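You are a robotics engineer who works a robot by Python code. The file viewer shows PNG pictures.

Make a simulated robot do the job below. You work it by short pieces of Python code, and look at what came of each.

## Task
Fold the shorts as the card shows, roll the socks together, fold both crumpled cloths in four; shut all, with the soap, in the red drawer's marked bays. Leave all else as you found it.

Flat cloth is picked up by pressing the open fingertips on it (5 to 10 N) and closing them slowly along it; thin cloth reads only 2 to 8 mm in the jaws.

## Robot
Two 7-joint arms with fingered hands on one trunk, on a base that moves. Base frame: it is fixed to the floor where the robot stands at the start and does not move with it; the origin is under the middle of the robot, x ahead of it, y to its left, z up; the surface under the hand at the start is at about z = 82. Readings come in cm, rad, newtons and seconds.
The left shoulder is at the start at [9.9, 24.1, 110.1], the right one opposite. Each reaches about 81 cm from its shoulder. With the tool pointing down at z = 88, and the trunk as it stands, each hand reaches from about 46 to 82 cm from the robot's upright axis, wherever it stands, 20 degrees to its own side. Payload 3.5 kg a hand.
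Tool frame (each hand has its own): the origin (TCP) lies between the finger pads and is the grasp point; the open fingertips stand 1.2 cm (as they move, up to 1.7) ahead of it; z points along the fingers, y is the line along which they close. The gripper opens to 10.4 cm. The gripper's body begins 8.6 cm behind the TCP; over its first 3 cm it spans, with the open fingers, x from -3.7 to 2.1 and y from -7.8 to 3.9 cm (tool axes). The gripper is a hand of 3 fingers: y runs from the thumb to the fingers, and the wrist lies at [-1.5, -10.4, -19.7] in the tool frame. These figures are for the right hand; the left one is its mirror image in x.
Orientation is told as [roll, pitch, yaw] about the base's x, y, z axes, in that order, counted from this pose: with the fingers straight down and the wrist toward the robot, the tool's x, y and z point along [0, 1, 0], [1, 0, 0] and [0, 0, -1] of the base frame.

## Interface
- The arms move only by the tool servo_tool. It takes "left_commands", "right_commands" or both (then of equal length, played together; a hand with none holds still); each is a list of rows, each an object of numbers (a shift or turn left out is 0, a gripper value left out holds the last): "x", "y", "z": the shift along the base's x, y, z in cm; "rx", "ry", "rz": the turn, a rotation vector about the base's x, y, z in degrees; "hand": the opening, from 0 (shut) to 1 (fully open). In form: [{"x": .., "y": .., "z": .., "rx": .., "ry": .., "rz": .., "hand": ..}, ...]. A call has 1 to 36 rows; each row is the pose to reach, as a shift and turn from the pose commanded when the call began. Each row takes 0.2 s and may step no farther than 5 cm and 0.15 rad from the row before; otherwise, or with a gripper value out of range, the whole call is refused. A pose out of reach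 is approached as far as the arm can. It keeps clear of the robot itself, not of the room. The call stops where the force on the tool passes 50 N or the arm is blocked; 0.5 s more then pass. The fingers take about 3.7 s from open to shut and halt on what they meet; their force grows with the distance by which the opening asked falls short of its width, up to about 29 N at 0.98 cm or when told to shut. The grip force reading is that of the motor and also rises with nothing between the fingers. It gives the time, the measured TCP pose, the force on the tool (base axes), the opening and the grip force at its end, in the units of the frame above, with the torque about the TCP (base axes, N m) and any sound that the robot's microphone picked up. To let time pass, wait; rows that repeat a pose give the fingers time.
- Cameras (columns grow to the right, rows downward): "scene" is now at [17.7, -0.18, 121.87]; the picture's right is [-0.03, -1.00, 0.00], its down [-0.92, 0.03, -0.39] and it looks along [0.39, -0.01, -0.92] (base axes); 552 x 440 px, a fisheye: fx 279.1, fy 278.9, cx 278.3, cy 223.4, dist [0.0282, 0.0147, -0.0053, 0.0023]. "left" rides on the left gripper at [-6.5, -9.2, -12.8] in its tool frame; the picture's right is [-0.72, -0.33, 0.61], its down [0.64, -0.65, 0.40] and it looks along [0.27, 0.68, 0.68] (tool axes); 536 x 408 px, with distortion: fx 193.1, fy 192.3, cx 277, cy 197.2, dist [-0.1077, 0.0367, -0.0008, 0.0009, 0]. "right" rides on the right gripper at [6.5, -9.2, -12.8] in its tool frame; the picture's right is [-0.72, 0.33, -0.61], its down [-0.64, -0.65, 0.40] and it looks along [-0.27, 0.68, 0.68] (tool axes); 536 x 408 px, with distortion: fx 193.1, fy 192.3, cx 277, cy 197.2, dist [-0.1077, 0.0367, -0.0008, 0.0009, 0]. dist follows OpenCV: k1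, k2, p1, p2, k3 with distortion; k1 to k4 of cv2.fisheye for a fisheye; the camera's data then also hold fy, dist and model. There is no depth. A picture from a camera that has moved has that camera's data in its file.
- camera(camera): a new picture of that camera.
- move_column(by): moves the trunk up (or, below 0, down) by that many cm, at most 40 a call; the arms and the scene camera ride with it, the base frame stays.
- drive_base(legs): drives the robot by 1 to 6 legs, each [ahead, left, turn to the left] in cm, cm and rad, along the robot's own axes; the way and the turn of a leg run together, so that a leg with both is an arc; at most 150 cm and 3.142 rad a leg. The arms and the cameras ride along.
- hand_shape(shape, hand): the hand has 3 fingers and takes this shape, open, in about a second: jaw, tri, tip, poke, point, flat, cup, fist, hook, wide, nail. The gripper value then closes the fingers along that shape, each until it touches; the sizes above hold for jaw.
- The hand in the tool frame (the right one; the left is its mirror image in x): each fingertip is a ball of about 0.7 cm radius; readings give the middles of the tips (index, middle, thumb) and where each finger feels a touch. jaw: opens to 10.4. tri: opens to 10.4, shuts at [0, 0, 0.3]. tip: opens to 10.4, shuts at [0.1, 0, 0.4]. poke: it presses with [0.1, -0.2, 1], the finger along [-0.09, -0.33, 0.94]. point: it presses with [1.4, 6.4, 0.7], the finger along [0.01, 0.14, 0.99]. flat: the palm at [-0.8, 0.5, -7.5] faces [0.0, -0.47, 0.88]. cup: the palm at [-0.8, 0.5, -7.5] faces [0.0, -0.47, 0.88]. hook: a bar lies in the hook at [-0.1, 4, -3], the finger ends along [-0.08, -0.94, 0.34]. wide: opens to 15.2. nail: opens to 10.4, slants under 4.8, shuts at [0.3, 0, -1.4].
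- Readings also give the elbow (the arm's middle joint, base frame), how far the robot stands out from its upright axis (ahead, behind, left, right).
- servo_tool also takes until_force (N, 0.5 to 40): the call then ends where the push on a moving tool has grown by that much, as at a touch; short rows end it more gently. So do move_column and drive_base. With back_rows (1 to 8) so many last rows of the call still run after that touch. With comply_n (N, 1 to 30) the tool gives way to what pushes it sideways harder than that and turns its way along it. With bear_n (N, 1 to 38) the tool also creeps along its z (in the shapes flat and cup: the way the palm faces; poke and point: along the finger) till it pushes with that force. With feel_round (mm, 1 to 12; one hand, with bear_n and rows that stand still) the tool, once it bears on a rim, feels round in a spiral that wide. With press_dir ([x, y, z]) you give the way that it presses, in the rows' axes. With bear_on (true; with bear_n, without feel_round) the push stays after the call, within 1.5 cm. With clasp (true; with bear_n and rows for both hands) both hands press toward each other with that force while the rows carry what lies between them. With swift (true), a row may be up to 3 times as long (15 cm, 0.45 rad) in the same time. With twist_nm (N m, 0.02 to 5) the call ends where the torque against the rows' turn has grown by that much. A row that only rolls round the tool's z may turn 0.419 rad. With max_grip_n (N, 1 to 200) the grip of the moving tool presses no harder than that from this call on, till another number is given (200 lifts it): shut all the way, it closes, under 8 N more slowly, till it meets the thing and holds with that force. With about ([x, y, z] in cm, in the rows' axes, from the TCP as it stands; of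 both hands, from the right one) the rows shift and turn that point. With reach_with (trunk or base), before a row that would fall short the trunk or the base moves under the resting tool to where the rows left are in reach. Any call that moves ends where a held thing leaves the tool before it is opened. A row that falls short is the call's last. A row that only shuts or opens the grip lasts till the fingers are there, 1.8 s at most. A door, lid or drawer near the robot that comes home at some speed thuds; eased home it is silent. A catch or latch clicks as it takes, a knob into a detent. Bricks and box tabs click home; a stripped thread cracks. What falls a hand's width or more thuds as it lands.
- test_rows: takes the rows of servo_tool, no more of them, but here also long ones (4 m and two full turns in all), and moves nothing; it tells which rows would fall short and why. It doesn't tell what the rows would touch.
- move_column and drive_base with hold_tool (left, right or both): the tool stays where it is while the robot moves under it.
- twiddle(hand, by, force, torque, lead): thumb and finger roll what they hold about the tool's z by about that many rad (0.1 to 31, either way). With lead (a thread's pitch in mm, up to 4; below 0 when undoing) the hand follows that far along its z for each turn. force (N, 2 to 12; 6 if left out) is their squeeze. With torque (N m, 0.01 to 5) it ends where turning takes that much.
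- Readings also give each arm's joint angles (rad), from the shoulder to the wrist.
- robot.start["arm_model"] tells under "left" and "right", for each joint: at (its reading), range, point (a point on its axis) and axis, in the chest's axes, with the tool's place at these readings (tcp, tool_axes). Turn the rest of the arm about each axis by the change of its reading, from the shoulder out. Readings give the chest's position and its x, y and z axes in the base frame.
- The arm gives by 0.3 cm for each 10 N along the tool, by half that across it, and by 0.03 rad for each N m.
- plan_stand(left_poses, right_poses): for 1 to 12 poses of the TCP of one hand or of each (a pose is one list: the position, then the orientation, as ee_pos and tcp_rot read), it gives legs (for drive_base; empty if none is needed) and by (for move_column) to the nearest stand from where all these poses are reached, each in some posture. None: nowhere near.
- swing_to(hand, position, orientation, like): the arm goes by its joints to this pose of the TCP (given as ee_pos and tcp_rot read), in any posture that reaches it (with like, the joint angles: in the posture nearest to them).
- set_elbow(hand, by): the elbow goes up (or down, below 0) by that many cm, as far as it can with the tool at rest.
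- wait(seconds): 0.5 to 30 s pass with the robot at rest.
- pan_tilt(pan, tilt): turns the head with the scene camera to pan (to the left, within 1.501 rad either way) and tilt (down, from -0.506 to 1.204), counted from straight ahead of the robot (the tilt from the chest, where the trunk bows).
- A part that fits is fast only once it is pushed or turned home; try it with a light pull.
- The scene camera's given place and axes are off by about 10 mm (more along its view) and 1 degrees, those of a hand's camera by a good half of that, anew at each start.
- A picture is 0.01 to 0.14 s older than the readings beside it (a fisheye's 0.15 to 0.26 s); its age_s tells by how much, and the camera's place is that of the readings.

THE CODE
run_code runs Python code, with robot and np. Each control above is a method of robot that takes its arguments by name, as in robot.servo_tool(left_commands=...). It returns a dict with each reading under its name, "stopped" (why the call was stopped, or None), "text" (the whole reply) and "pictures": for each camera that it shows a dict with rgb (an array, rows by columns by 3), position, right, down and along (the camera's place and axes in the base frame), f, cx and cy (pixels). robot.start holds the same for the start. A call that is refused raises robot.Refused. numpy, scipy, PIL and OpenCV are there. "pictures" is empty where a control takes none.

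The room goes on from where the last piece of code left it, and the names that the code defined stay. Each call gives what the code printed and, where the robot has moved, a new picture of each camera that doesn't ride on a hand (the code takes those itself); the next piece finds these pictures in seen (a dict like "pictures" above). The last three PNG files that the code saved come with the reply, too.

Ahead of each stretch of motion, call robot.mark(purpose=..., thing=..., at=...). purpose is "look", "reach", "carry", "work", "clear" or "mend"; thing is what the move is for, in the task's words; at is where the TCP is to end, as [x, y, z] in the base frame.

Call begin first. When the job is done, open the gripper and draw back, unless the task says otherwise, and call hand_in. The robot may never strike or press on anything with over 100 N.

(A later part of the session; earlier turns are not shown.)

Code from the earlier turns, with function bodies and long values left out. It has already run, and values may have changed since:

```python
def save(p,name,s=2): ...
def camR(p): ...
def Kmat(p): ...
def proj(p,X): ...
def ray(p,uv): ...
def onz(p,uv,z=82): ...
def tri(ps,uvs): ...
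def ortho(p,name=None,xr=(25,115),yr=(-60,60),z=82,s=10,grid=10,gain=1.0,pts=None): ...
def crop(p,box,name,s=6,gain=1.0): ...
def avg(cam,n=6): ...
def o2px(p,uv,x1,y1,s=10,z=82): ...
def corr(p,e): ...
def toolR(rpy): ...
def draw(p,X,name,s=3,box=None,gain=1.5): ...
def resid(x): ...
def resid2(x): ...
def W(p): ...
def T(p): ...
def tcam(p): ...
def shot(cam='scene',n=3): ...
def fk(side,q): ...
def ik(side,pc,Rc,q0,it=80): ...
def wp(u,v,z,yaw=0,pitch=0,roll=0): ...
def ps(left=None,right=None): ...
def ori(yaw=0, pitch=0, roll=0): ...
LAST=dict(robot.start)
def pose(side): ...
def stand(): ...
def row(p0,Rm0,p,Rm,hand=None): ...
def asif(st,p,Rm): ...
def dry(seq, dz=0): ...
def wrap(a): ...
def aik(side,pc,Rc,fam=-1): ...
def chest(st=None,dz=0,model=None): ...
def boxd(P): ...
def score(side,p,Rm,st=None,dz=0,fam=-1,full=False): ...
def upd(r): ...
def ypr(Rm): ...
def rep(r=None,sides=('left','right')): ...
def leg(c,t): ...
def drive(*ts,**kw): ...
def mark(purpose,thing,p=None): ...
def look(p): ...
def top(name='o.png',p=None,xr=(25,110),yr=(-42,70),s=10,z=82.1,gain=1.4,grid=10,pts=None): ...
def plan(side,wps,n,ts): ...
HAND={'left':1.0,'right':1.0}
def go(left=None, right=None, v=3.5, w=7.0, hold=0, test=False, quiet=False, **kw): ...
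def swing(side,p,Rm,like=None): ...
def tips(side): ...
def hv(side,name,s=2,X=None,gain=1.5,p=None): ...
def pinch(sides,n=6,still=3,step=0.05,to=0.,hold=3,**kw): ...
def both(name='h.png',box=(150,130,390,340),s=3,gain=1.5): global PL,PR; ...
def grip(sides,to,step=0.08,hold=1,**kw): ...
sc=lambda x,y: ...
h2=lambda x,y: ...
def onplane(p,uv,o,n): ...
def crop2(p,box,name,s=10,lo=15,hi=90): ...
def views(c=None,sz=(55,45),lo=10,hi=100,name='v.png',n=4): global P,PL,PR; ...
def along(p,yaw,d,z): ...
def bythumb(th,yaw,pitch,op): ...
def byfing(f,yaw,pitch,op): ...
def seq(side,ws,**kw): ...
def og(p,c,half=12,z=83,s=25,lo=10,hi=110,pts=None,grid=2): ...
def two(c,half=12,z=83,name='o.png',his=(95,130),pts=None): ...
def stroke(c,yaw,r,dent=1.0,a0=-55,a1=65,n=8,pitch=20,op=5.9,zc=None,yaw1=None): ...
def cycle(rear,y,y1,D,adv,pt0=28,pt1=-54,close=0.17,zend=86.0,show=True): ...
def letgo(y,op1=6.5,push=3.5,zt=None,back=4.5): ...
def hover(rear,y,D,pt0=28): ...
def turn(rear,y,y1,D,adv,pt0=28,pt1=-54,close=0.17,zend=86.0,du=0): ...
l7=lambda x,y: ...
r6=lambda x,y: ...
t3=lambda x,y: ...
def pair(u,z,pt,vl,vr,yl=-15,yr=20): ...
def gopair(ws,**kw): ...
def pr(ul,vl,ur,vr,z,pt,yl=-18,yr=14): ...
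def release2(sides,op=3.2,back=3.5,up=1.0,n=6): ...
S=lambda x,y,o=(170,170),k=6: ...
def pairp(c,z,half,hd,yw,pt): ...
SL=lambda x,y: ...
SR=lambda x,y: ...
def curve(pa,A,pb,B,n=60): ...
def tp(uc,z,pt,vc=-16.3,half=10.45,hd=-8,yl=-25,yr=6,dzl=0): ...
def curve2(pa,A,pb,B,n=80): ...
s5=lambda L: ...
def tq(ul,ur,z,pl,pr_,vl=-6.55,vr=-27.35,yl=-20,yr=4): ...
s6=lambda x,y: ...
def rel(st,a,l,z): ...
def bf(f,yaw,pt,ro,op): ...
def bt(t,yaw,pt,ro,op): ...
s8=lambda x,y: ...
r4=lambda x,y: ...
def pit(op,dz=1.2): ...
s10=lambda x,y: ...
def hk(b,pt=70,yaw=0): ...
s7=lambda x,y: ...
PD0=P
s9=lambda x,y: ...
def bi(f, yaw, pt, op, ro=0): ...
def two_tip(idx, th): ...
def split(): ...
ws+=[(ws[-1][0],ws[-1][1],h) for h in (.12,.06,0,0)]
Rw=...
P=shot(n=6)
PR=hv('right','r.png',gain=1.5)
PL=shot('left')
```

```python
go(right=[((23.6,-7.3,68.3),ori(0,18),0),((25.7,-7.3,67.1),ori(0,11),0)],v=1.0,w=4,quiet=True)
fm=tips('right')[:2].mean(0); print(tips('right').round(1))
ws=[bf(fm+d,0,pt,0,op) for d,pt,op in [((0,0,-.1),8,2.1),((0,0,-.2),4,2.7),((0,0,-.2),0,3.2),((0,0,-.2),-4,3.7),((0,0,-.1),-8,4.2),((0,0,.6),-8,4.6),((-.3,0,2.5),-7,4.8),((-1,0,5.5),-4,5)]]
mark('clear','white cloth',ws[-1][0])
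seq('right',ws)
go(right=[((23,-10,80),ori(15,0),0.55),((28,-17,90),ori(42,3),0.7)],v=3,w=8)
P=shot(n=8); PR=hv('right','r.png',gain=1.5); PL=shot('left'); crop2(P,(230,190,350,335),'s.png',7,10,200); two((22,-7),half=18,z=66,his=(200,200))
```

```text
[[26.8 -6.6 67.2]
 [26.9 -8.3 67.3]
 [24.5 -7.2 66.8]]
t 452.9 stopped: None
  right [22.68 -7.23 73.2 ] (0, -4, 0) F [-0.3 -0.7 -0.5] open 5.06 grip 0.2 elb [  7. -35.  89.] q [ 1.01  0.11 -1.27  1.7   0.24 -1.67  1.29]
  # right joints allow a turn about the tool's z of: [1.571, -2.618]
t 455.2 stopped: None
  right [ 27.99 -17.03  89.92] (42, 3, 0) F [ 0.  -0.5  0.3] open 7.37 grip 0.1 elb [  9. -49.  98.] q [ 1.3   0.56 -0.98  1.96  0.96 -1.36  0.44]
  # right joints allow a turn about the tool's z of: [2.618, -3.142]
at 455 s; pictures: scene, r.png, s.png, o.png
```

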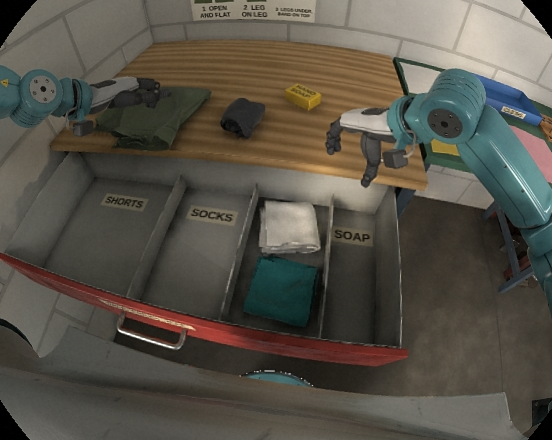

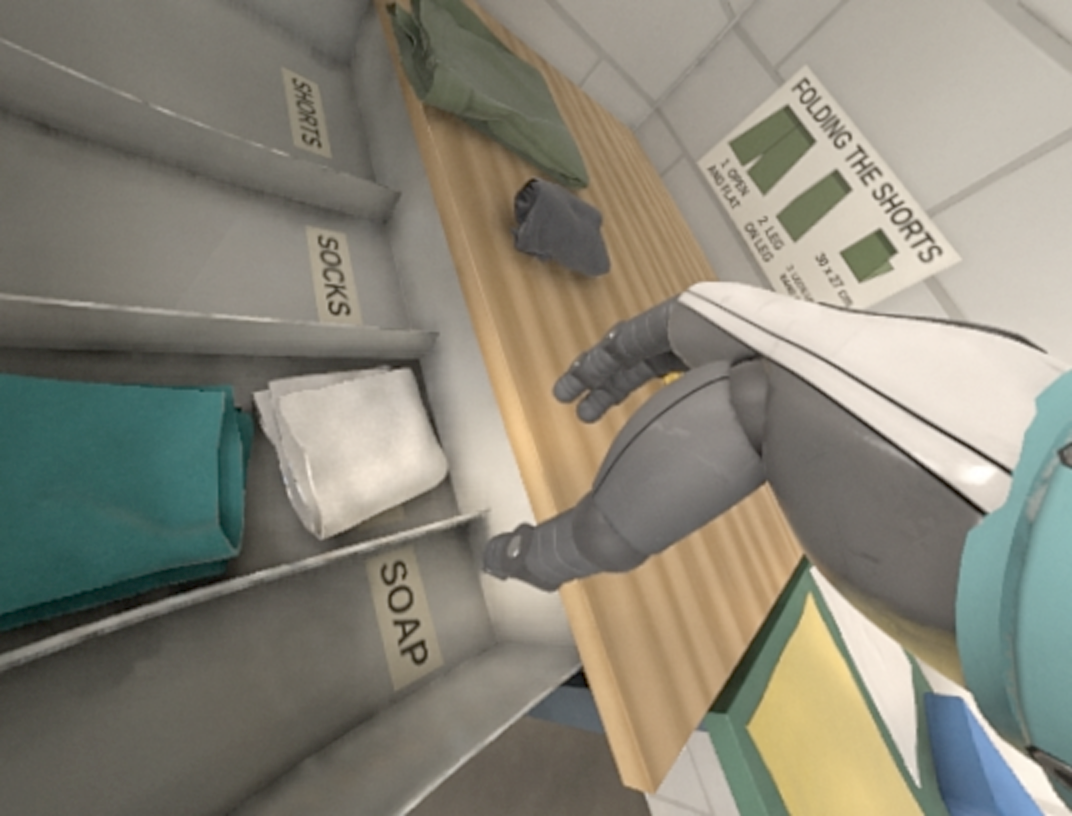

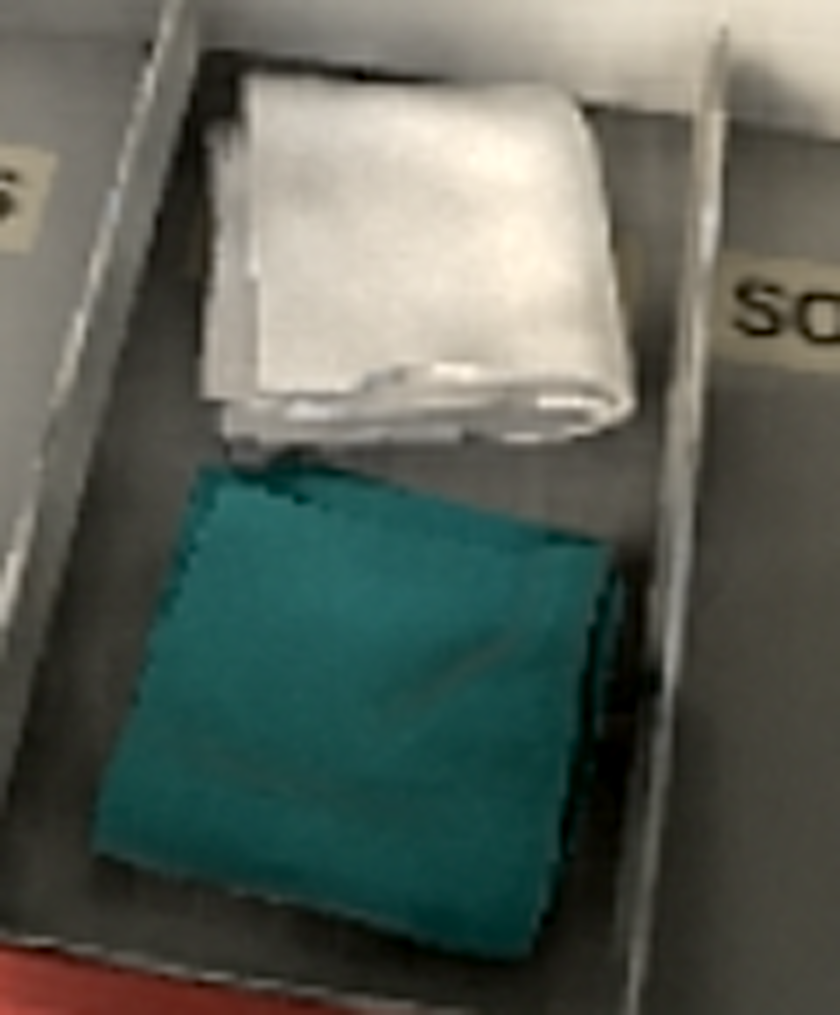

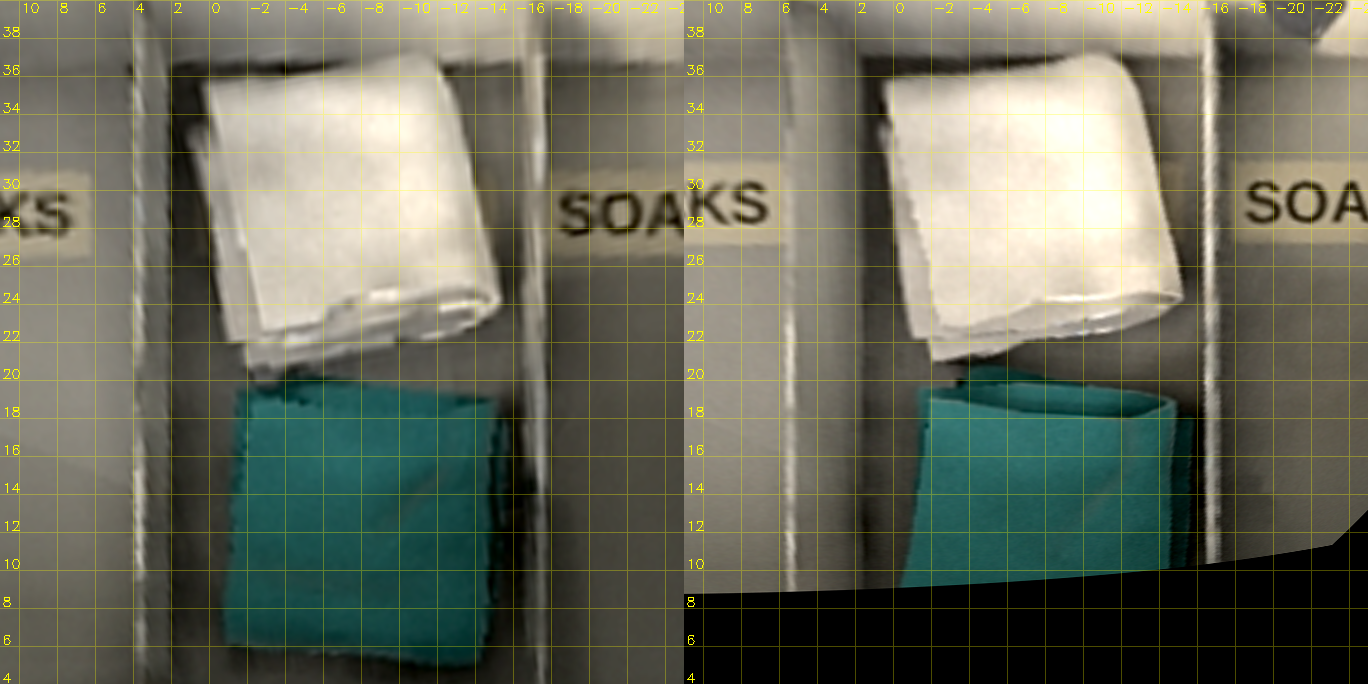

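```python
crop2(P,(280,75,330,115),'s.png',16,10,200); crop2(PL,(320,90,372,138),'l.png',16,10,230)
for st in [(-25.5,-8,45),(-25.5,-5,50),(-24,-8,40),(-25.5,0,50),(-25.5,-2,58)]:
    print(st,[round(float(score('right',p,ori(*o),st=st)),2) for p,o in [((61,-5.5,84),(50,5,0)),((61,-5.5,84),(50,5,-10)),((61,-5.5,90),(50,5,-10)),((24,-23.5,90),(15,5,-5)),((24,-23.5,66.5),(0,5,-10)),((24,-23.5,66.5),(0,5,0)),((46,7.5,84),(90,20,0)),((22,13,67),(90,20,0)),((22,13,88),(90,20,0))]])
```

```text
(-25.5, -8, 45) [0.11, 0.36, 0.41, -9.0, 0.18, 0.21, 0.65, 0.69, 0.24]
(-25.5, -5, 50) [0.19, 0.46, 0.5, -9.0, 0.21, 0.26, 0.6, 0.6, 0.13]
(-24, -8, 40) [0.16, 0.39, 0.44, -9.0, 0.17, 0.18, 0.66, 0.64, 0.26]
(-25.5, 0, 50) [0.14, 0.43, 0.47, -9.0, 0.29, 0.36, 0.6, 0.56, 0.08]
(-25.5, -2, 58) [0.2, 0.49, 0.54, 0.0, 0.3, 0.29, 0.6, 0.53, 0.04]
at 455 s; pictures: s.png, l.png
```

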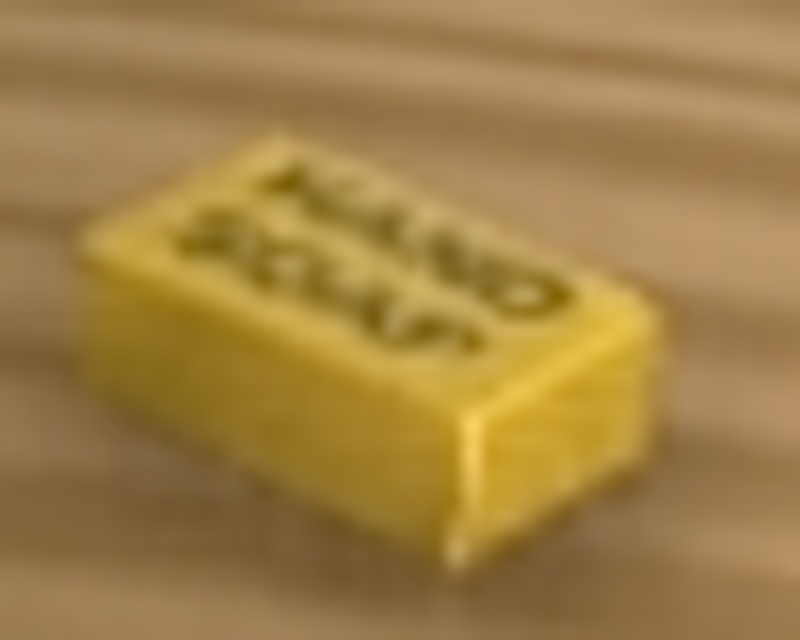

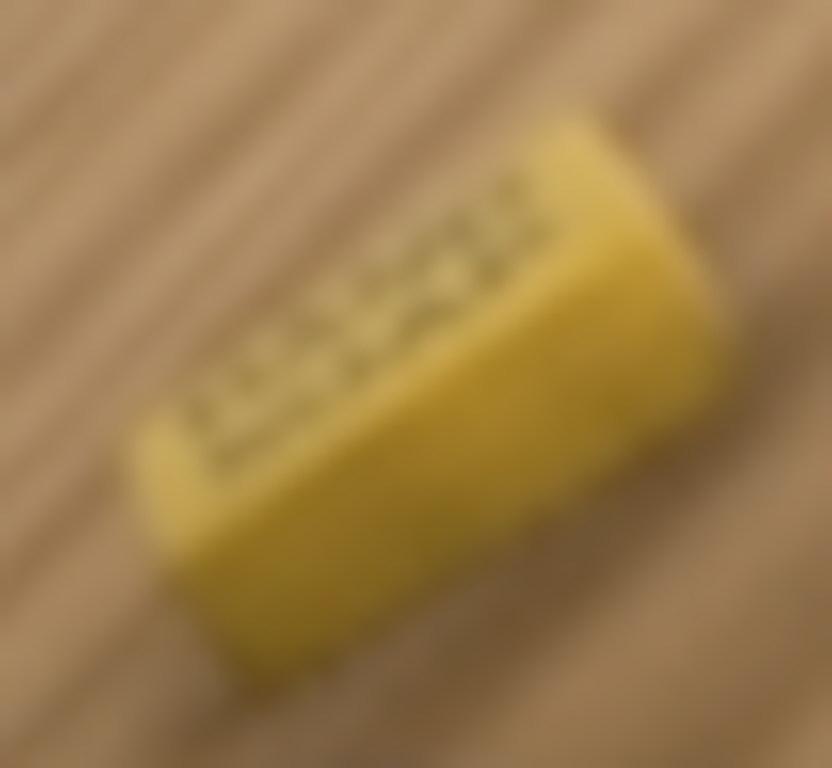

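```python
sa=lambda x,y:S(x,y,(280,75),16); sb=lambda x,y:S(x,y,(320,90),16)
C=[tri([P,PL],[sa(*a),sb(*b)]) for a,b in [((80,248),(178,560)),((280,132),(128,425)),((660,300),(570,112)),((470,412),(650,220)),((82,375),(265,700)),((458,572),(735,360))]]
for c_ in C: print(c_[0].round(1),np.round(c_[1],2))
print(onz(P,[sa(80,248),sa(280,132),sa(660,300),sa(470,412)],85.2).round(1), onz(P,[sa(82,375),sa(458,572),sa(655,450)],82).round(1))
def moved(p,side,pn,Rn):
    pc,Rc=pose(side); D=Rn@Rc.T; q=dict(p); q['position']=np.array(pn)+D@(np.array(p['position'])-pc)
    for k in ('right','down','along'): q[k]=D@np.array(p[k])
    return q
Q=moved(PR,'right',(47.2,-30.2,85.22),ori(87,0))
for uv in [(300,5),(250,28),(200,28),(120,5),(78,8)]:
    a=np.array(Q['position']); b=onz(Q,h2(*uv),60)[0]; d=(b-a)/np.linalg.norm(b-a); t=-((a[:2]-[-1,-11.6])@d[:2])/(d[:2]@d[:2])
    print(uv,'closest to axis',((a+t*d)-[-1,-11.6,0]).round(1),'at z 79',(onz(Q,h2(*uv),79)[0]-[-1,-11.6,0]).round(1),'at z 85',(onz(Q,h2(*uv),85)[0]-[-1,-11.6,0]).round(1))
```

```text
[59.4 -0.8 84.9] [0.02 0.02]
[63.9 -3.6 85.2] [0.06 0.06]
[ 59.8 -10.5  84.9] [0.01 0.01]
[55.5 -7.7 84.8] [0.02 0.02]
[59.9 -0.8 82. ] [0.04 0.04]
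[55.4 -7.8 82. ] [0.21 0.21]
[[ 58.9  -0.9  85.2]
 [ 63.7  -3.6  85.2]
 [ 59.3 -10.5  85.2]
 [ 54.9  -7.8  85.2]] [[ 60.   -0.8  82. ]
 [ 55.   -7.8  82. ]
 [ 59.7 -10.8  82. ]]
(300, 5) closest to axis [14.2 10.4 76.1] at z 79 [17.9  5.3 79. ] at z 85 [25.7 -5.3 85. ]
(250, 28) closest to axis [11.   9.3 71.5] at z 79 [19.9 -1.3 79. ] at z 85 [27.  -9.8 85. ]
(200, 28) closest to axis [ 8.1  7.8 68.8] at z 79 [20.1 -4.7 79. ] at z 85 [ 27.1 -12.1  85. ]
(120, 5) closest to axis [ 4.6  5.3 66.8] at z 79 [19.4 -7.7 79. ] at z 85 [ 26.7 -14.1  85. ]
(78, 8) closest to axis [ 3.1  3.8 64.8] at z 79 [19.9 -9.7 79. ] at z 85 [ 27.  -15.5  85. ]
at 455 s; pictures: none, as the robot has not moved
```

```python
for st in [(-24,-4,45),(-24,0,50),(-23,0,45),(-23,3,45),(-24,4,50)]:
    print(st,[round(float(score('right',p,ori(*o),st=st,dz=7)),2) for p,o in [((59.7,-5.7,84),(60,2,0)),((59.7,-5.7,84),(60,2,-8)),((59.7,-5.7,90),(60,2,-8)),((24,-22,92),(35,2,-4)),((23,-23.3,80),(10,2,0)),((22,-23.3,66.5),(0,2,0)),((46,7.5,84),(90,20,0)),((22,13,67),(90,20,0)),((22,13,88),(90,20,0))]])
c=stand(); st=(-23,0,45)
print(rel(c,53,14,94).round(1),rel(st,53,14,101).round(1))
o=score('left',rel(c,53,14,94),ori(-22,8),full=True); print(o)
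print(go(left=[(rel(c,53,14,94),ori(-22,8))],test=True))
```

```text
(-24, -4, 45) [0.04, 0.28, 0.39, -9.0, 0.05, 0.44, 0.6, 0.6, 0.22]
(-24, 0, 50) [0.06, 0.31, 0.43, 0.08, 0.18, 0.35, 0.6, 0.6, 0.13]
(-23, 0, 45) [0.11, 0.35, 0.47, 0.01, 0.12, 0.38, 0.6, 0.6, 0.14]
(-23, 3, 45) [0.07, 0.32, 0.43, 0.1, 0.2, 0.39, 0.6, 0.6, 0.12]
(-24, 4, 50) [-0.01, 0.24, 0.36, 0.21, 0.29, 0.36, 0.6, 0.6, 0.12]
[27.3  3.3 94. ] [  4.6  47.4 101. ]
(np.float64(0.3305479981141115), array([ 1.09444381,  0.60730297, -0.62679849,  2.182722  ,  0.76506955,
       -1.64187957,  0.59663637]), array([ 5.11105601, 29.07328092, 95.02206221]))
6 rows: every row is in reach
True
at 455 s; pictures: scene
```

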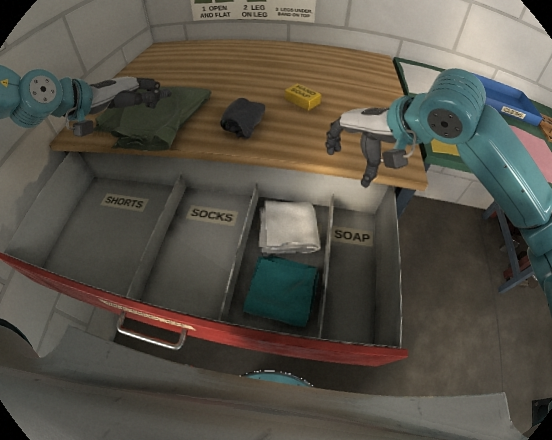

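```python
mark('reach','soap',(59.7,-5.7,84))
Lw=[(rel(c,52,17,94),ori(-18,8),1)]; Rw=[((40,-13,92),ori(50,2,-4),0.98)]
if go(left=Lw,right=Rw,test=True): go(left=Lw,right=Rw,v=3,w=6)
upd(robot.hand_shape(shape='jaw',hand='left')); HAND['left']=1.0
r=upd(robot.move_column(by=7,hold_tool='right')); rep(r); print(chest()[0].round(1))
if not r['stopped']:
    r=drive((-23.5,0,45),hold_tool='right'); rep(r); look((50,0,80))
```

```text
5 rows: every row is in reach
t 457.6 stopped: None
  left [26.42  6.25 94.07] (-18, 8, 0) F [ 0.3  0.2 -0.5] open 3.98 grip 0.0 elb [  1.  28. 130.] q [-0.38  2.57  0.46  2.24  0.83 -0.5   1.72]
  right [ 40.02 -13.    92.04] (50, 2, -4) F [ 0.  -1.2 -0.5] open 10.3 grip 0.1 elb [ 14. -40. 103.] q [ 1.51  0.25 -1.01  1.26  1.08 -1.24 -0.04]
  # left joints allow a turn about the tool's z of: [0.349, -1.047] | right joints allow a turn about the tool's z of: [1.92, -0.698]
t 460.4 stopped: None
  left [ 26.45   6.3  100.95] (-18, 8, 0) F [ 1.3 -0.5  0. ] open 10.38 grip 0.0 elb [ -0.  31. 134.] q [-0.58  2.48  0.61  2.14  0.97 -0.57  1.48]
  right [ 40.05 -12.99  91.91] (50, 2, -4) F [ 0.1 -0.2 -0.1] open 10.3 grip 0.1 elb [ 11. -38. 108.] q [ 1.37  0.2  -1.06  1.06  1.08 -1.07 -0.17]
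[-20.1 -11.  117.4]
stand [-23.7  -0.3  45.3]
t 467.3 stopped: None
  left [  0.94  48.79 101.  ] (27, 8, 0) F [ 0.3  0.6 -0.7] open 10.38 grip 0.0 elb [-35.  47. 134.] q [-0.58  2.48  0.6   2.14  0.97 -0.57  1.48]
  right [ 40.11 -12.92  92.05] (51, 2, -4) F [ 0.7 -0.1  0.2] open 10.3 grip 0.1 elb [ 14. -36. 126.] q [ 0.82  2.04 -1.23  2.    1.8  -0.29 -0.19]
at 469 s; pictures: scene
```

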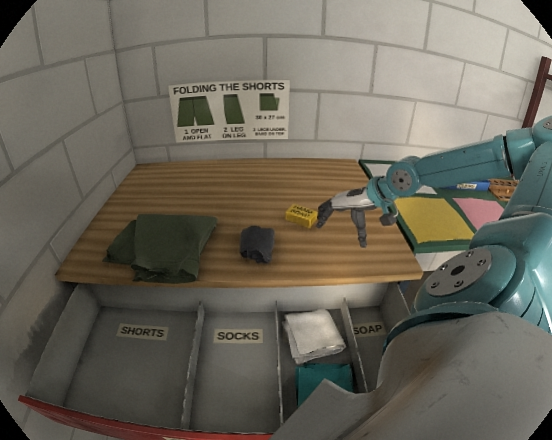

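```python
SC=np.array([59.65,-5.65,83.9]); RS=ori(60,0,-7)
off=RS@np.array([0.15,0,0])
Rw=[((53,-8.5,92),ori(57,1,-6),1),(SC+off+[-.3,.2,4.6],RS,1)]
if go(right=Rw+[(SC+off,RS,1)],test=True): go(right=Rw,v=3)
print(tips('right').round(1))
P=shot(n=5); PR=hv('right','r.png',gain=1.4); two((59.7,-5.7),half=9,z=85,his=(170,200))
```

```text
8 rows: every row is in reach
t 471.0 stopped: None
  right [59.22 -5.35 88.54] (60, 0, -7) F [-0.1  0.5  0.4] open 10.14 grip 0.1 elb [ 27. -22. 111.] q [ 1.12  1.17 -0.87  0.84  1.69 -0.96 -0.83]
  # right joints allow a turn about the tool's z of: [2.269, -0.175]
[[ 61.6  -0.   88.2]
 [ 63.1  -0.8  88.3]
 [ 56.3 -10.5  88.3]]
at 471 s; pictures: scene, r.png, o.png
```

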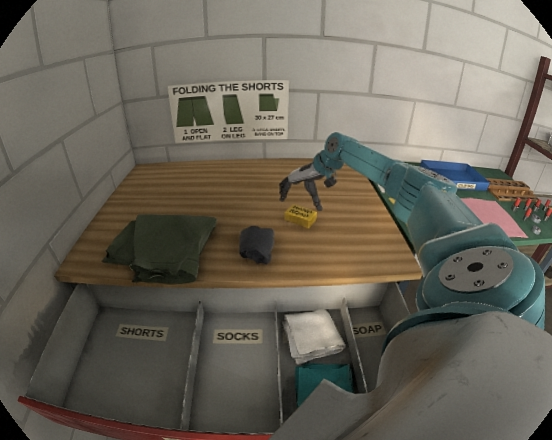

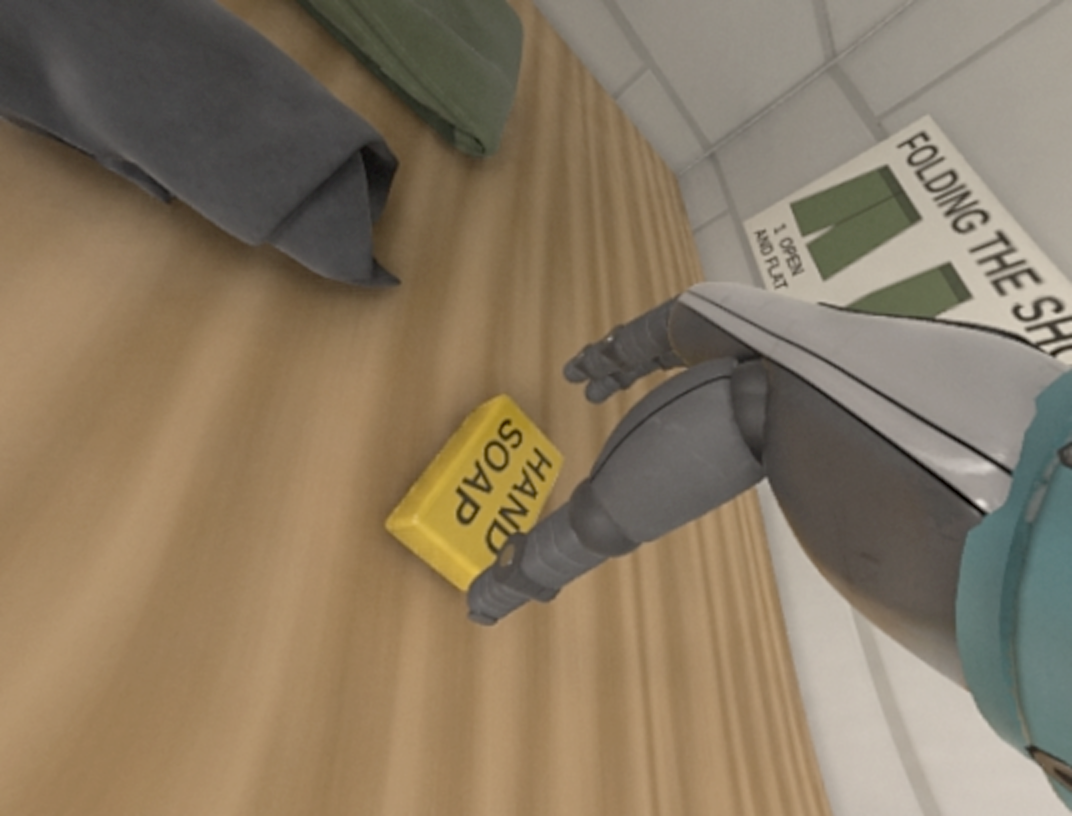

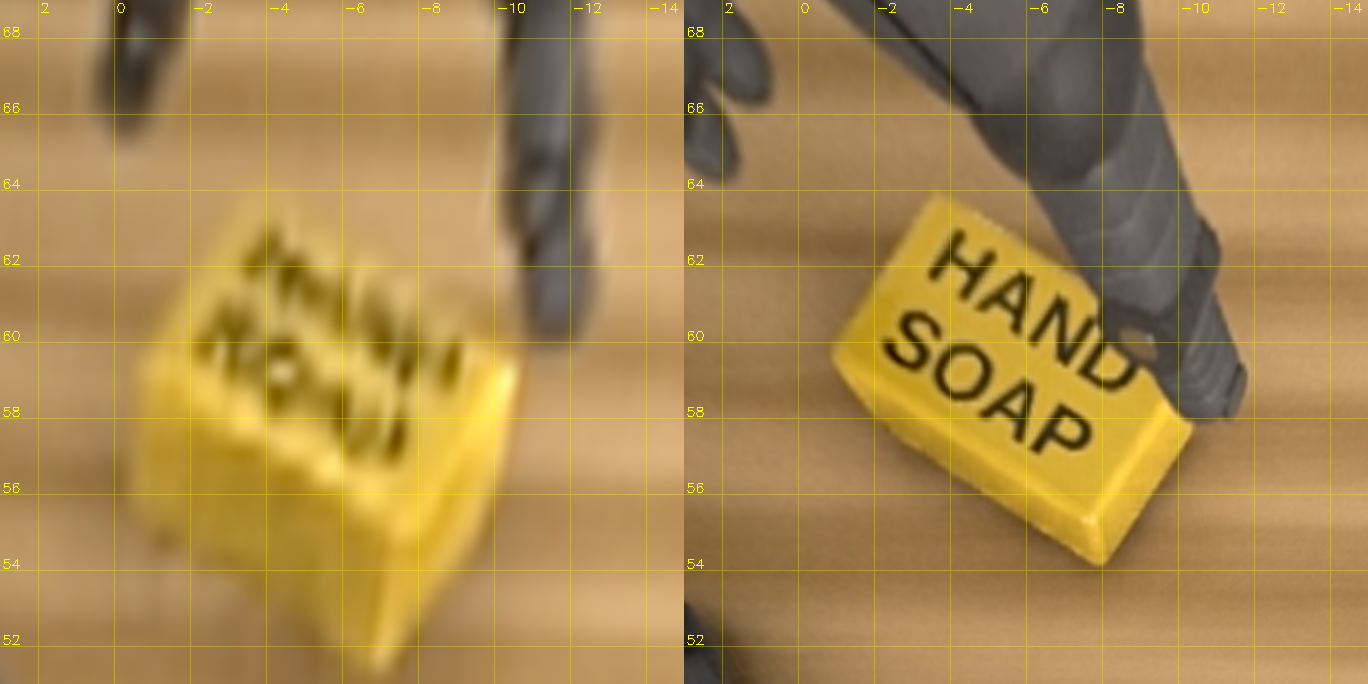

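```python
RS=ori(58,0,-7)
go(right=[(np.array([59.6,-5.55,83.95]),RS,1)],v=1.6,quiet=True)
r=grip(('right',),0.6,step=0.06,hold=2,max_grip_n=7); rep(r,('right',)); print(tips('right').round(1))
if 7<LAST['right_opening']<8.8:
    Rw=[((59,-6,88),RS,0.6),((45,-14,91),ori(42,0,-7),0.6),((29,-22,89),ori(20,0,-7),0.6),((24,-23.4,82),ori(8,0,-7),0.6),((22.5,-23.3,73),ori(0,0,-7),0.6),((22.5,-23.3,66.4),ori(0,0,-7),0.6)]
    print(go(right=Rw,test=True))
    for w in Rw:
        o=score('right',w[0],w[1],full=True); print(np.round(w[0],1),np.round(o[0],2),None if o[1] is None else (o[1].round(2),o[2].round(0)))
```

```text
t 474.2 stopped: None
  right [59.64 -5.61 83.88] (58, 0, -7) F [ 0.5 -0.2  1. ] open 8.87 grip 7.1 elb [ 26. -21. 109.] q [ 1.04  1.1  -0.85  0.74  1.7  -0.86 -0.88]
  # left_mean force: [0.06, 0.42, -0.32] | right_mean force: [0.52, -0.44, 1.07] | right_touch: [[0.66, 4.32, -1.27], [-1.05, 4.3, 0.38], [0.07, -4.21, -0.32]] | right joints allow a turn about the tool's z of: [0.175, -0.175]
[[61.9 -1.1 83.3]
 [63.3 -2.  83.7]
 [57.1 -9.6 83.4]]
at 474 s; pictures: scene
```

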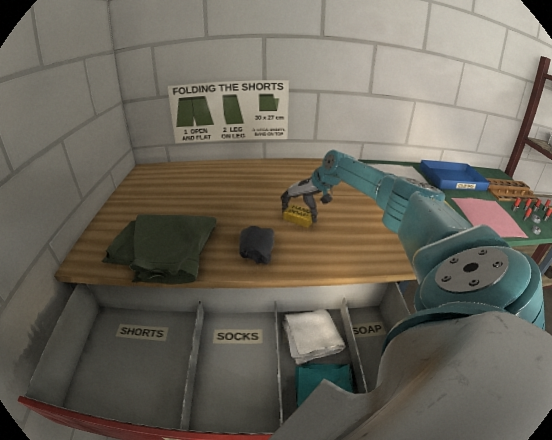

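```python
Rw=[((59,-6,88),RS,0.6),((45,-14,90),ori(42,0,-7),0.6),((30,-21.5,88),ori(20,0,-7),0.6),((24,-23.4,81.5),ori(8,0,-7),0.6),((22.5,-23.3,73),ori(0,0,-7),0.6),((22.5,-23.3,66.4),ori(0,0,-7),0.6)]
print(go(right=Rw,test=True))
for w in Rw:
    o=score('right',w[0],w[1],full=True); print(np.round(w[0],1),np.round(o[0],2),None if o[1] is None else (o[1].round(2),o[2].round(0)))
print('right wall floor',onz(PD0,[h2(888,563),h2(800,810)],64.4).round(1),'top',onz(PD0,[h2(947,528),h2(848,845)],78).round(1))
# hand outline against the wall, at the lowest pose
for yw,ro in [(0,-7),(0,0),(-5,-7)]:
    Rm=ori(yw,0,ro); print(yw,ro,[(np.array([22.5,-23.3,66.4])+Rm@np.array(q)).round(1) for q in [(-3.7,-7.8,-8.6),(-3.7,-7.8,-11.6),(-3.7,3.9,-11.6),(-1.5,-10.4,-19.7),(6.5,-9.2,-12.8)]])
```

```text
18 rows: every row is in reach
True
[59 -6 88] 0.27 (array([ 1.09,  1.21, -0.9 ,  0.89,  1.7 , -0.9 , -0.77]), array([ 26., -23., 111.]))
[ 45 -14  90] 0.6 (array([-0.23,  0.9 ,  0.77,  1.85,  1.01, -1.32, -0.2 ]), array([ 13., -32., 100.]))
[ 30.  -21.5  88. ] 0.1 (array([ 2.42,  0.55,  2.05,  2.41, -0.82, -1.11, -2.89]), array([ 25., -11., 132.]))
[ 24.  -23.4  81.5] 0.05 (array([ 2.75,  1.05,  2.01,  2.46, -0.5 , -1.12,  2.82]), array([ 24., -26., 127.]))
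[ 22.5 -23.3  73. ] 0.24 (array([ 1.01, -0.16,  2.29,  2.28,  0.13, -1.48, -1.7 ]), array([12.,  5., 96.]))
[ 22.5 -23.3  66.4] 0.47 (array([-0.44,  1.44, -0.86,  2.04, -0.35, -1.12,  2.45]), array([ 18., -34., 111.]))
right wall floor [[ 37.8 -28.7  64.4]
 [  4.5 -29.8  64.4]] top [[ 35.4 -29.6  78. ]
 [  0.8 -30.   78. ]]
0 -7 [array([ 14.7, -25.9,  75.4]), array([ 14.7, -25.6,  78.4]), array([ 26.4, -25.6,  78.4]), array([ 12.1, -22.4,  86.1]), array([ 13.3, -15.3,  78.3])]
0 0 [array([ 14.7, -27. ,  75. ]), array([ 14.7, -27. ,  78. ]), array([ 26.4, -27. ,  78. ]), array([ 12.1, -24.8,  86.1]), array([ 13.3, -16.8,  79.2])]
-5 -7 [array([ 14.5, -25.2,  75.4]), array([ 14.5, -24.9,  78.4]), array([ 26.2, -25.9,  78.4]), array([ 12.2, -21.5,  86.1]), array([ 14. , -14.5,  78.3])]
at 474 s; pictures: scene
```

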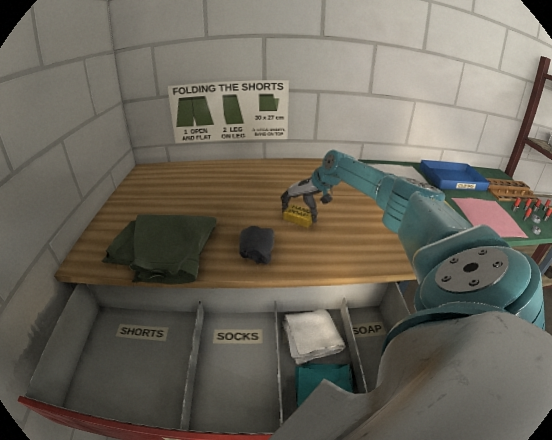

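```python
mark('carry','soap',(22.5,-23.3,66.3))
go(right=Rw[:5]+[((22.5,-23.3,67.6),ori(0,0,-7),0.6)],v=2.8,w=6)
if 8<LAST['right_opening']<9.3:
    r=go(right=[((22.5,-23.3,65.8),ori(0,0,-7),0.6)],v=0.4,until_force=3.5)
P=shot(n=4); PR=hv('right','r.png',gain=1.8)
```

```text
t 479.4 stopped: None
  right [ 22.49 -23.23  67.6 ] (0, 0, -7) F [ 0.2  0.  -0.4] open 8.14 grip 6.8 elb [ 22. -31. 112.] q [ 1.06  1.46 -2.47  2.09 -0.33 -1.18  2.62]
  # right_touch: [[0.58, 4.26, 0.38], [-1.01, 4.27, 0.37], [-0.02, -4.18, 0.24]] | right joints allow a turn about the tool's z of: [0.873, -1.222]
t 481.0 stopped: stopped in row 5 (right hand): the force on the tool changed by as much as was asked; the commanded pose now lies on the row's line, as far along as the tool got
  right [ 22.5  -23.27  66.35] (0, 0, -7) F [ 0.8  0.3 -0.1] open 8.25 grip 7.0 elb [ 22. -30. 111.] q [ 0.92  1.43 -2.33  2.04 -0.33 -1.18  2.64]
  # right_touch: [[0.67, 4.32, -1.39], [-1.08, 4.27, 0.43], [-0.06, -4.26, 0.2]] | right joints allow a turn about the tool's z of: [0.873, -1.222] | stopped in row 5 (right hand): the force on the tool changed by as much as was asked; the commanded pose now lies on the row's line, as far along as the tool got
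at 481 s; pictures: scene, r.png
```

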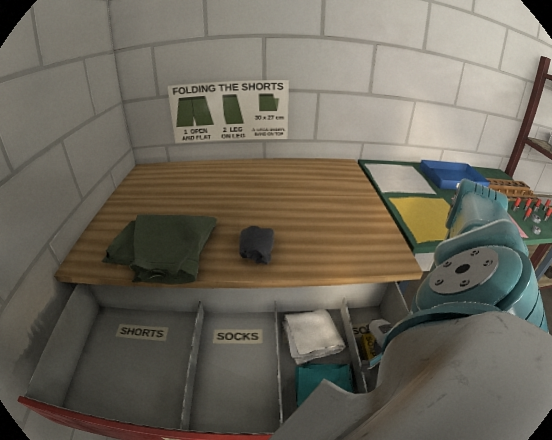

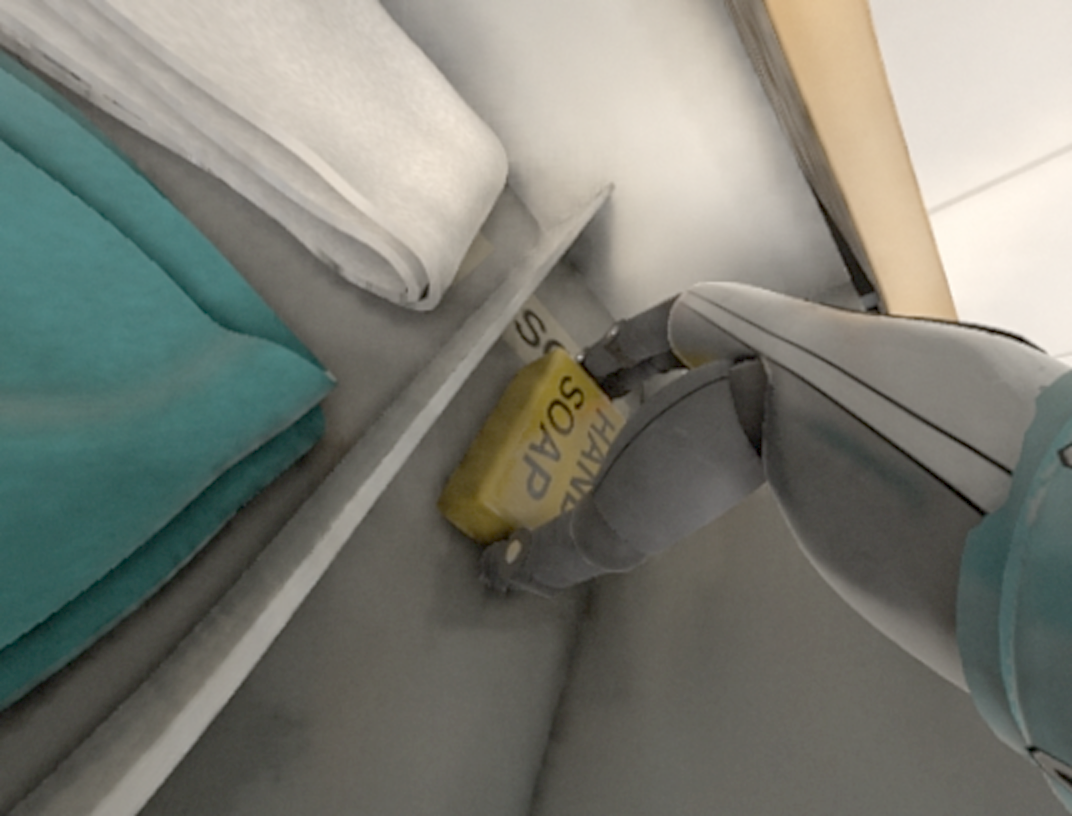

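```python
mark('clear','soap',(22.5,-23.3,73))
grip(('right',),0.98,step=0.1,hold=2)
Rw=[((22.5,-23.3,73),ori(0,0,-7),0.98),((24,-22.5,81),ori(10,0,-7),0.98),((29,-16,88),ori(35,3,-4),0.98),((39,-3,93),ori(68,12,0),0.98),((45.5,6,92.5),ori(88,18,0),0.98)]
mark('reach','socks',(46,7.5,84.5))
if go(right=Rw,test=True): go(right=Rw,v=3.2,w=7)
P=shot(n=6); PR=hv('right','r.png',gain=1.8); two((46,7),half=10,z=84.5,his=(130,130)); crop2(P,(225,195,300,275),'s.png',11,5,130)
```

```text
17 rows: every row is in reach
t 487.4 stopped: None
  right [45.49  5.96 92.41] (88, 18, 0) F [-0.4 -2.3  0.7] open 9.83 grip 0.0 elb [ 24. -26. 108.] q [ 0.57  1.22 -0.31  1.38 -1.13  1.01  2.1 ]
  # right joints allow a turn about the tool's z of: [0.524, -1.396]
at 487 s; pictures: scene, r.png, o.png, s.png
```

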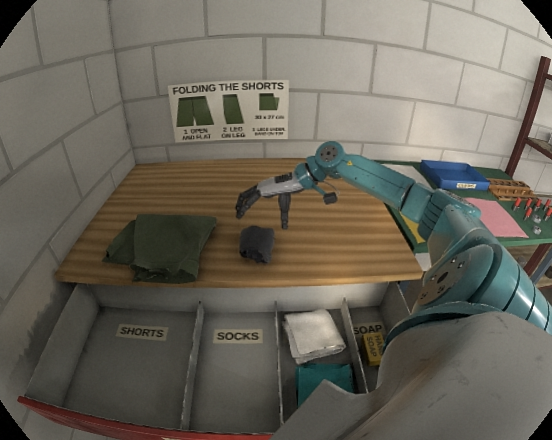

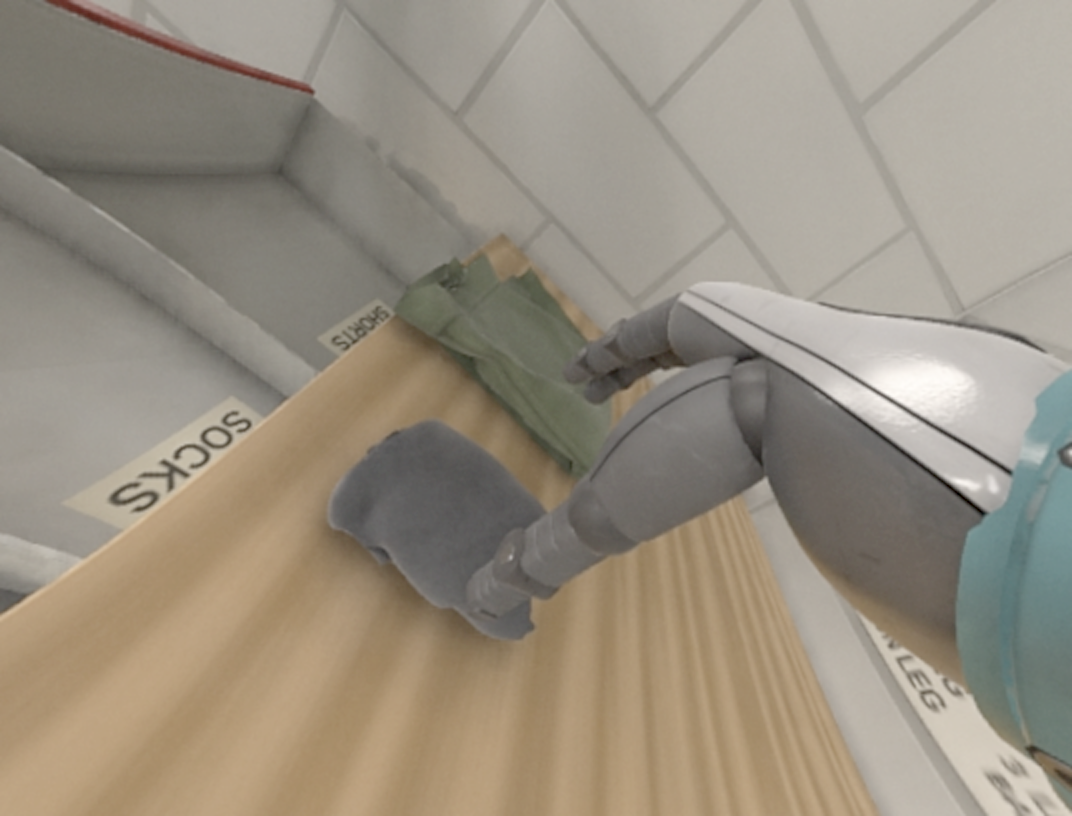

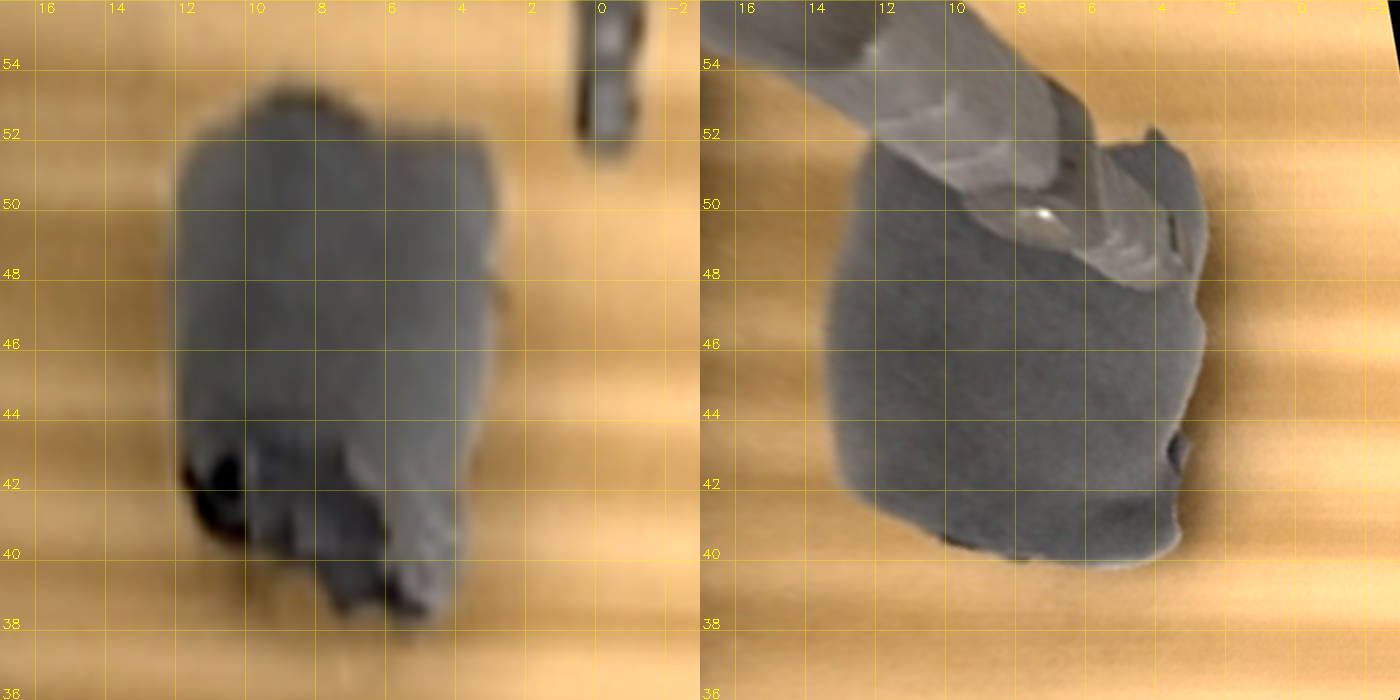

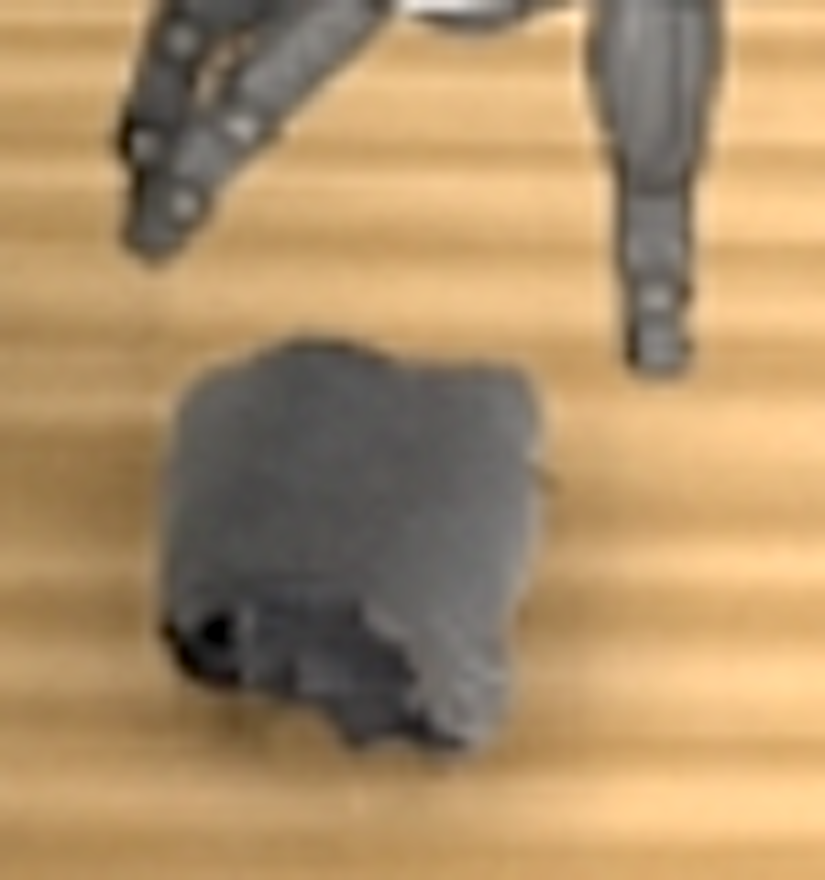

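```python
w=bt((45.7,1.75,83.0),88,14,0,10.3)
go(right=[(w[0]+[0,-.1,3.5],w[1],1),(w[0],w[1],1)],v=1.8,w=4,quiet=True); print(tips('right').round(1))
ws=[]
for op in np.arange(9.8,4.9,-.53):
    f=(10.3-op)/5.3; ws.append(bt((45.7+.1*f,1.75+2.7*f,83.0),88,14+8*f,0,op))
ws+=[(ws[-1][0],ws[-1][1],h) for h in (.43,.38,.33,.28,.25,.25)]
seq('right',ws,max_grip_n=7); print(tips('right').round(1))
P=shot(n=6); PR=hv('right','r.png',gain=1.8); crop2(P,(225,205,300,280),'s.png',11,5,130)
```

```text
[[45.5 13.2 86. ]
 [47.1 13.2 85.7]
 [45.6  1.7 83.2]]
t 493.0 stopped: None
  right [45.94  7.33 84.59] (88, 22, -1) F [ 0.6 -1.  -0.2] open 2.75 grip 6.2 elb [ 23. -24. 103.] q [ 0.53  1.04 -0.32  1.19 -1.1   0.97  1.86]
  # left_mean force: [0.36, 1.23, -0.67] | right_mean force: [0.34, -1.39, -0.35] | right joints allow a turn about the tool's z of: [0.524, -0.873]
[[45.4  9.2 85. ]
 [47.1  9.2 85. ]
 [45.8  5.7 83.7]]
at 494 s; pictures: scene, r.png, s.png
```

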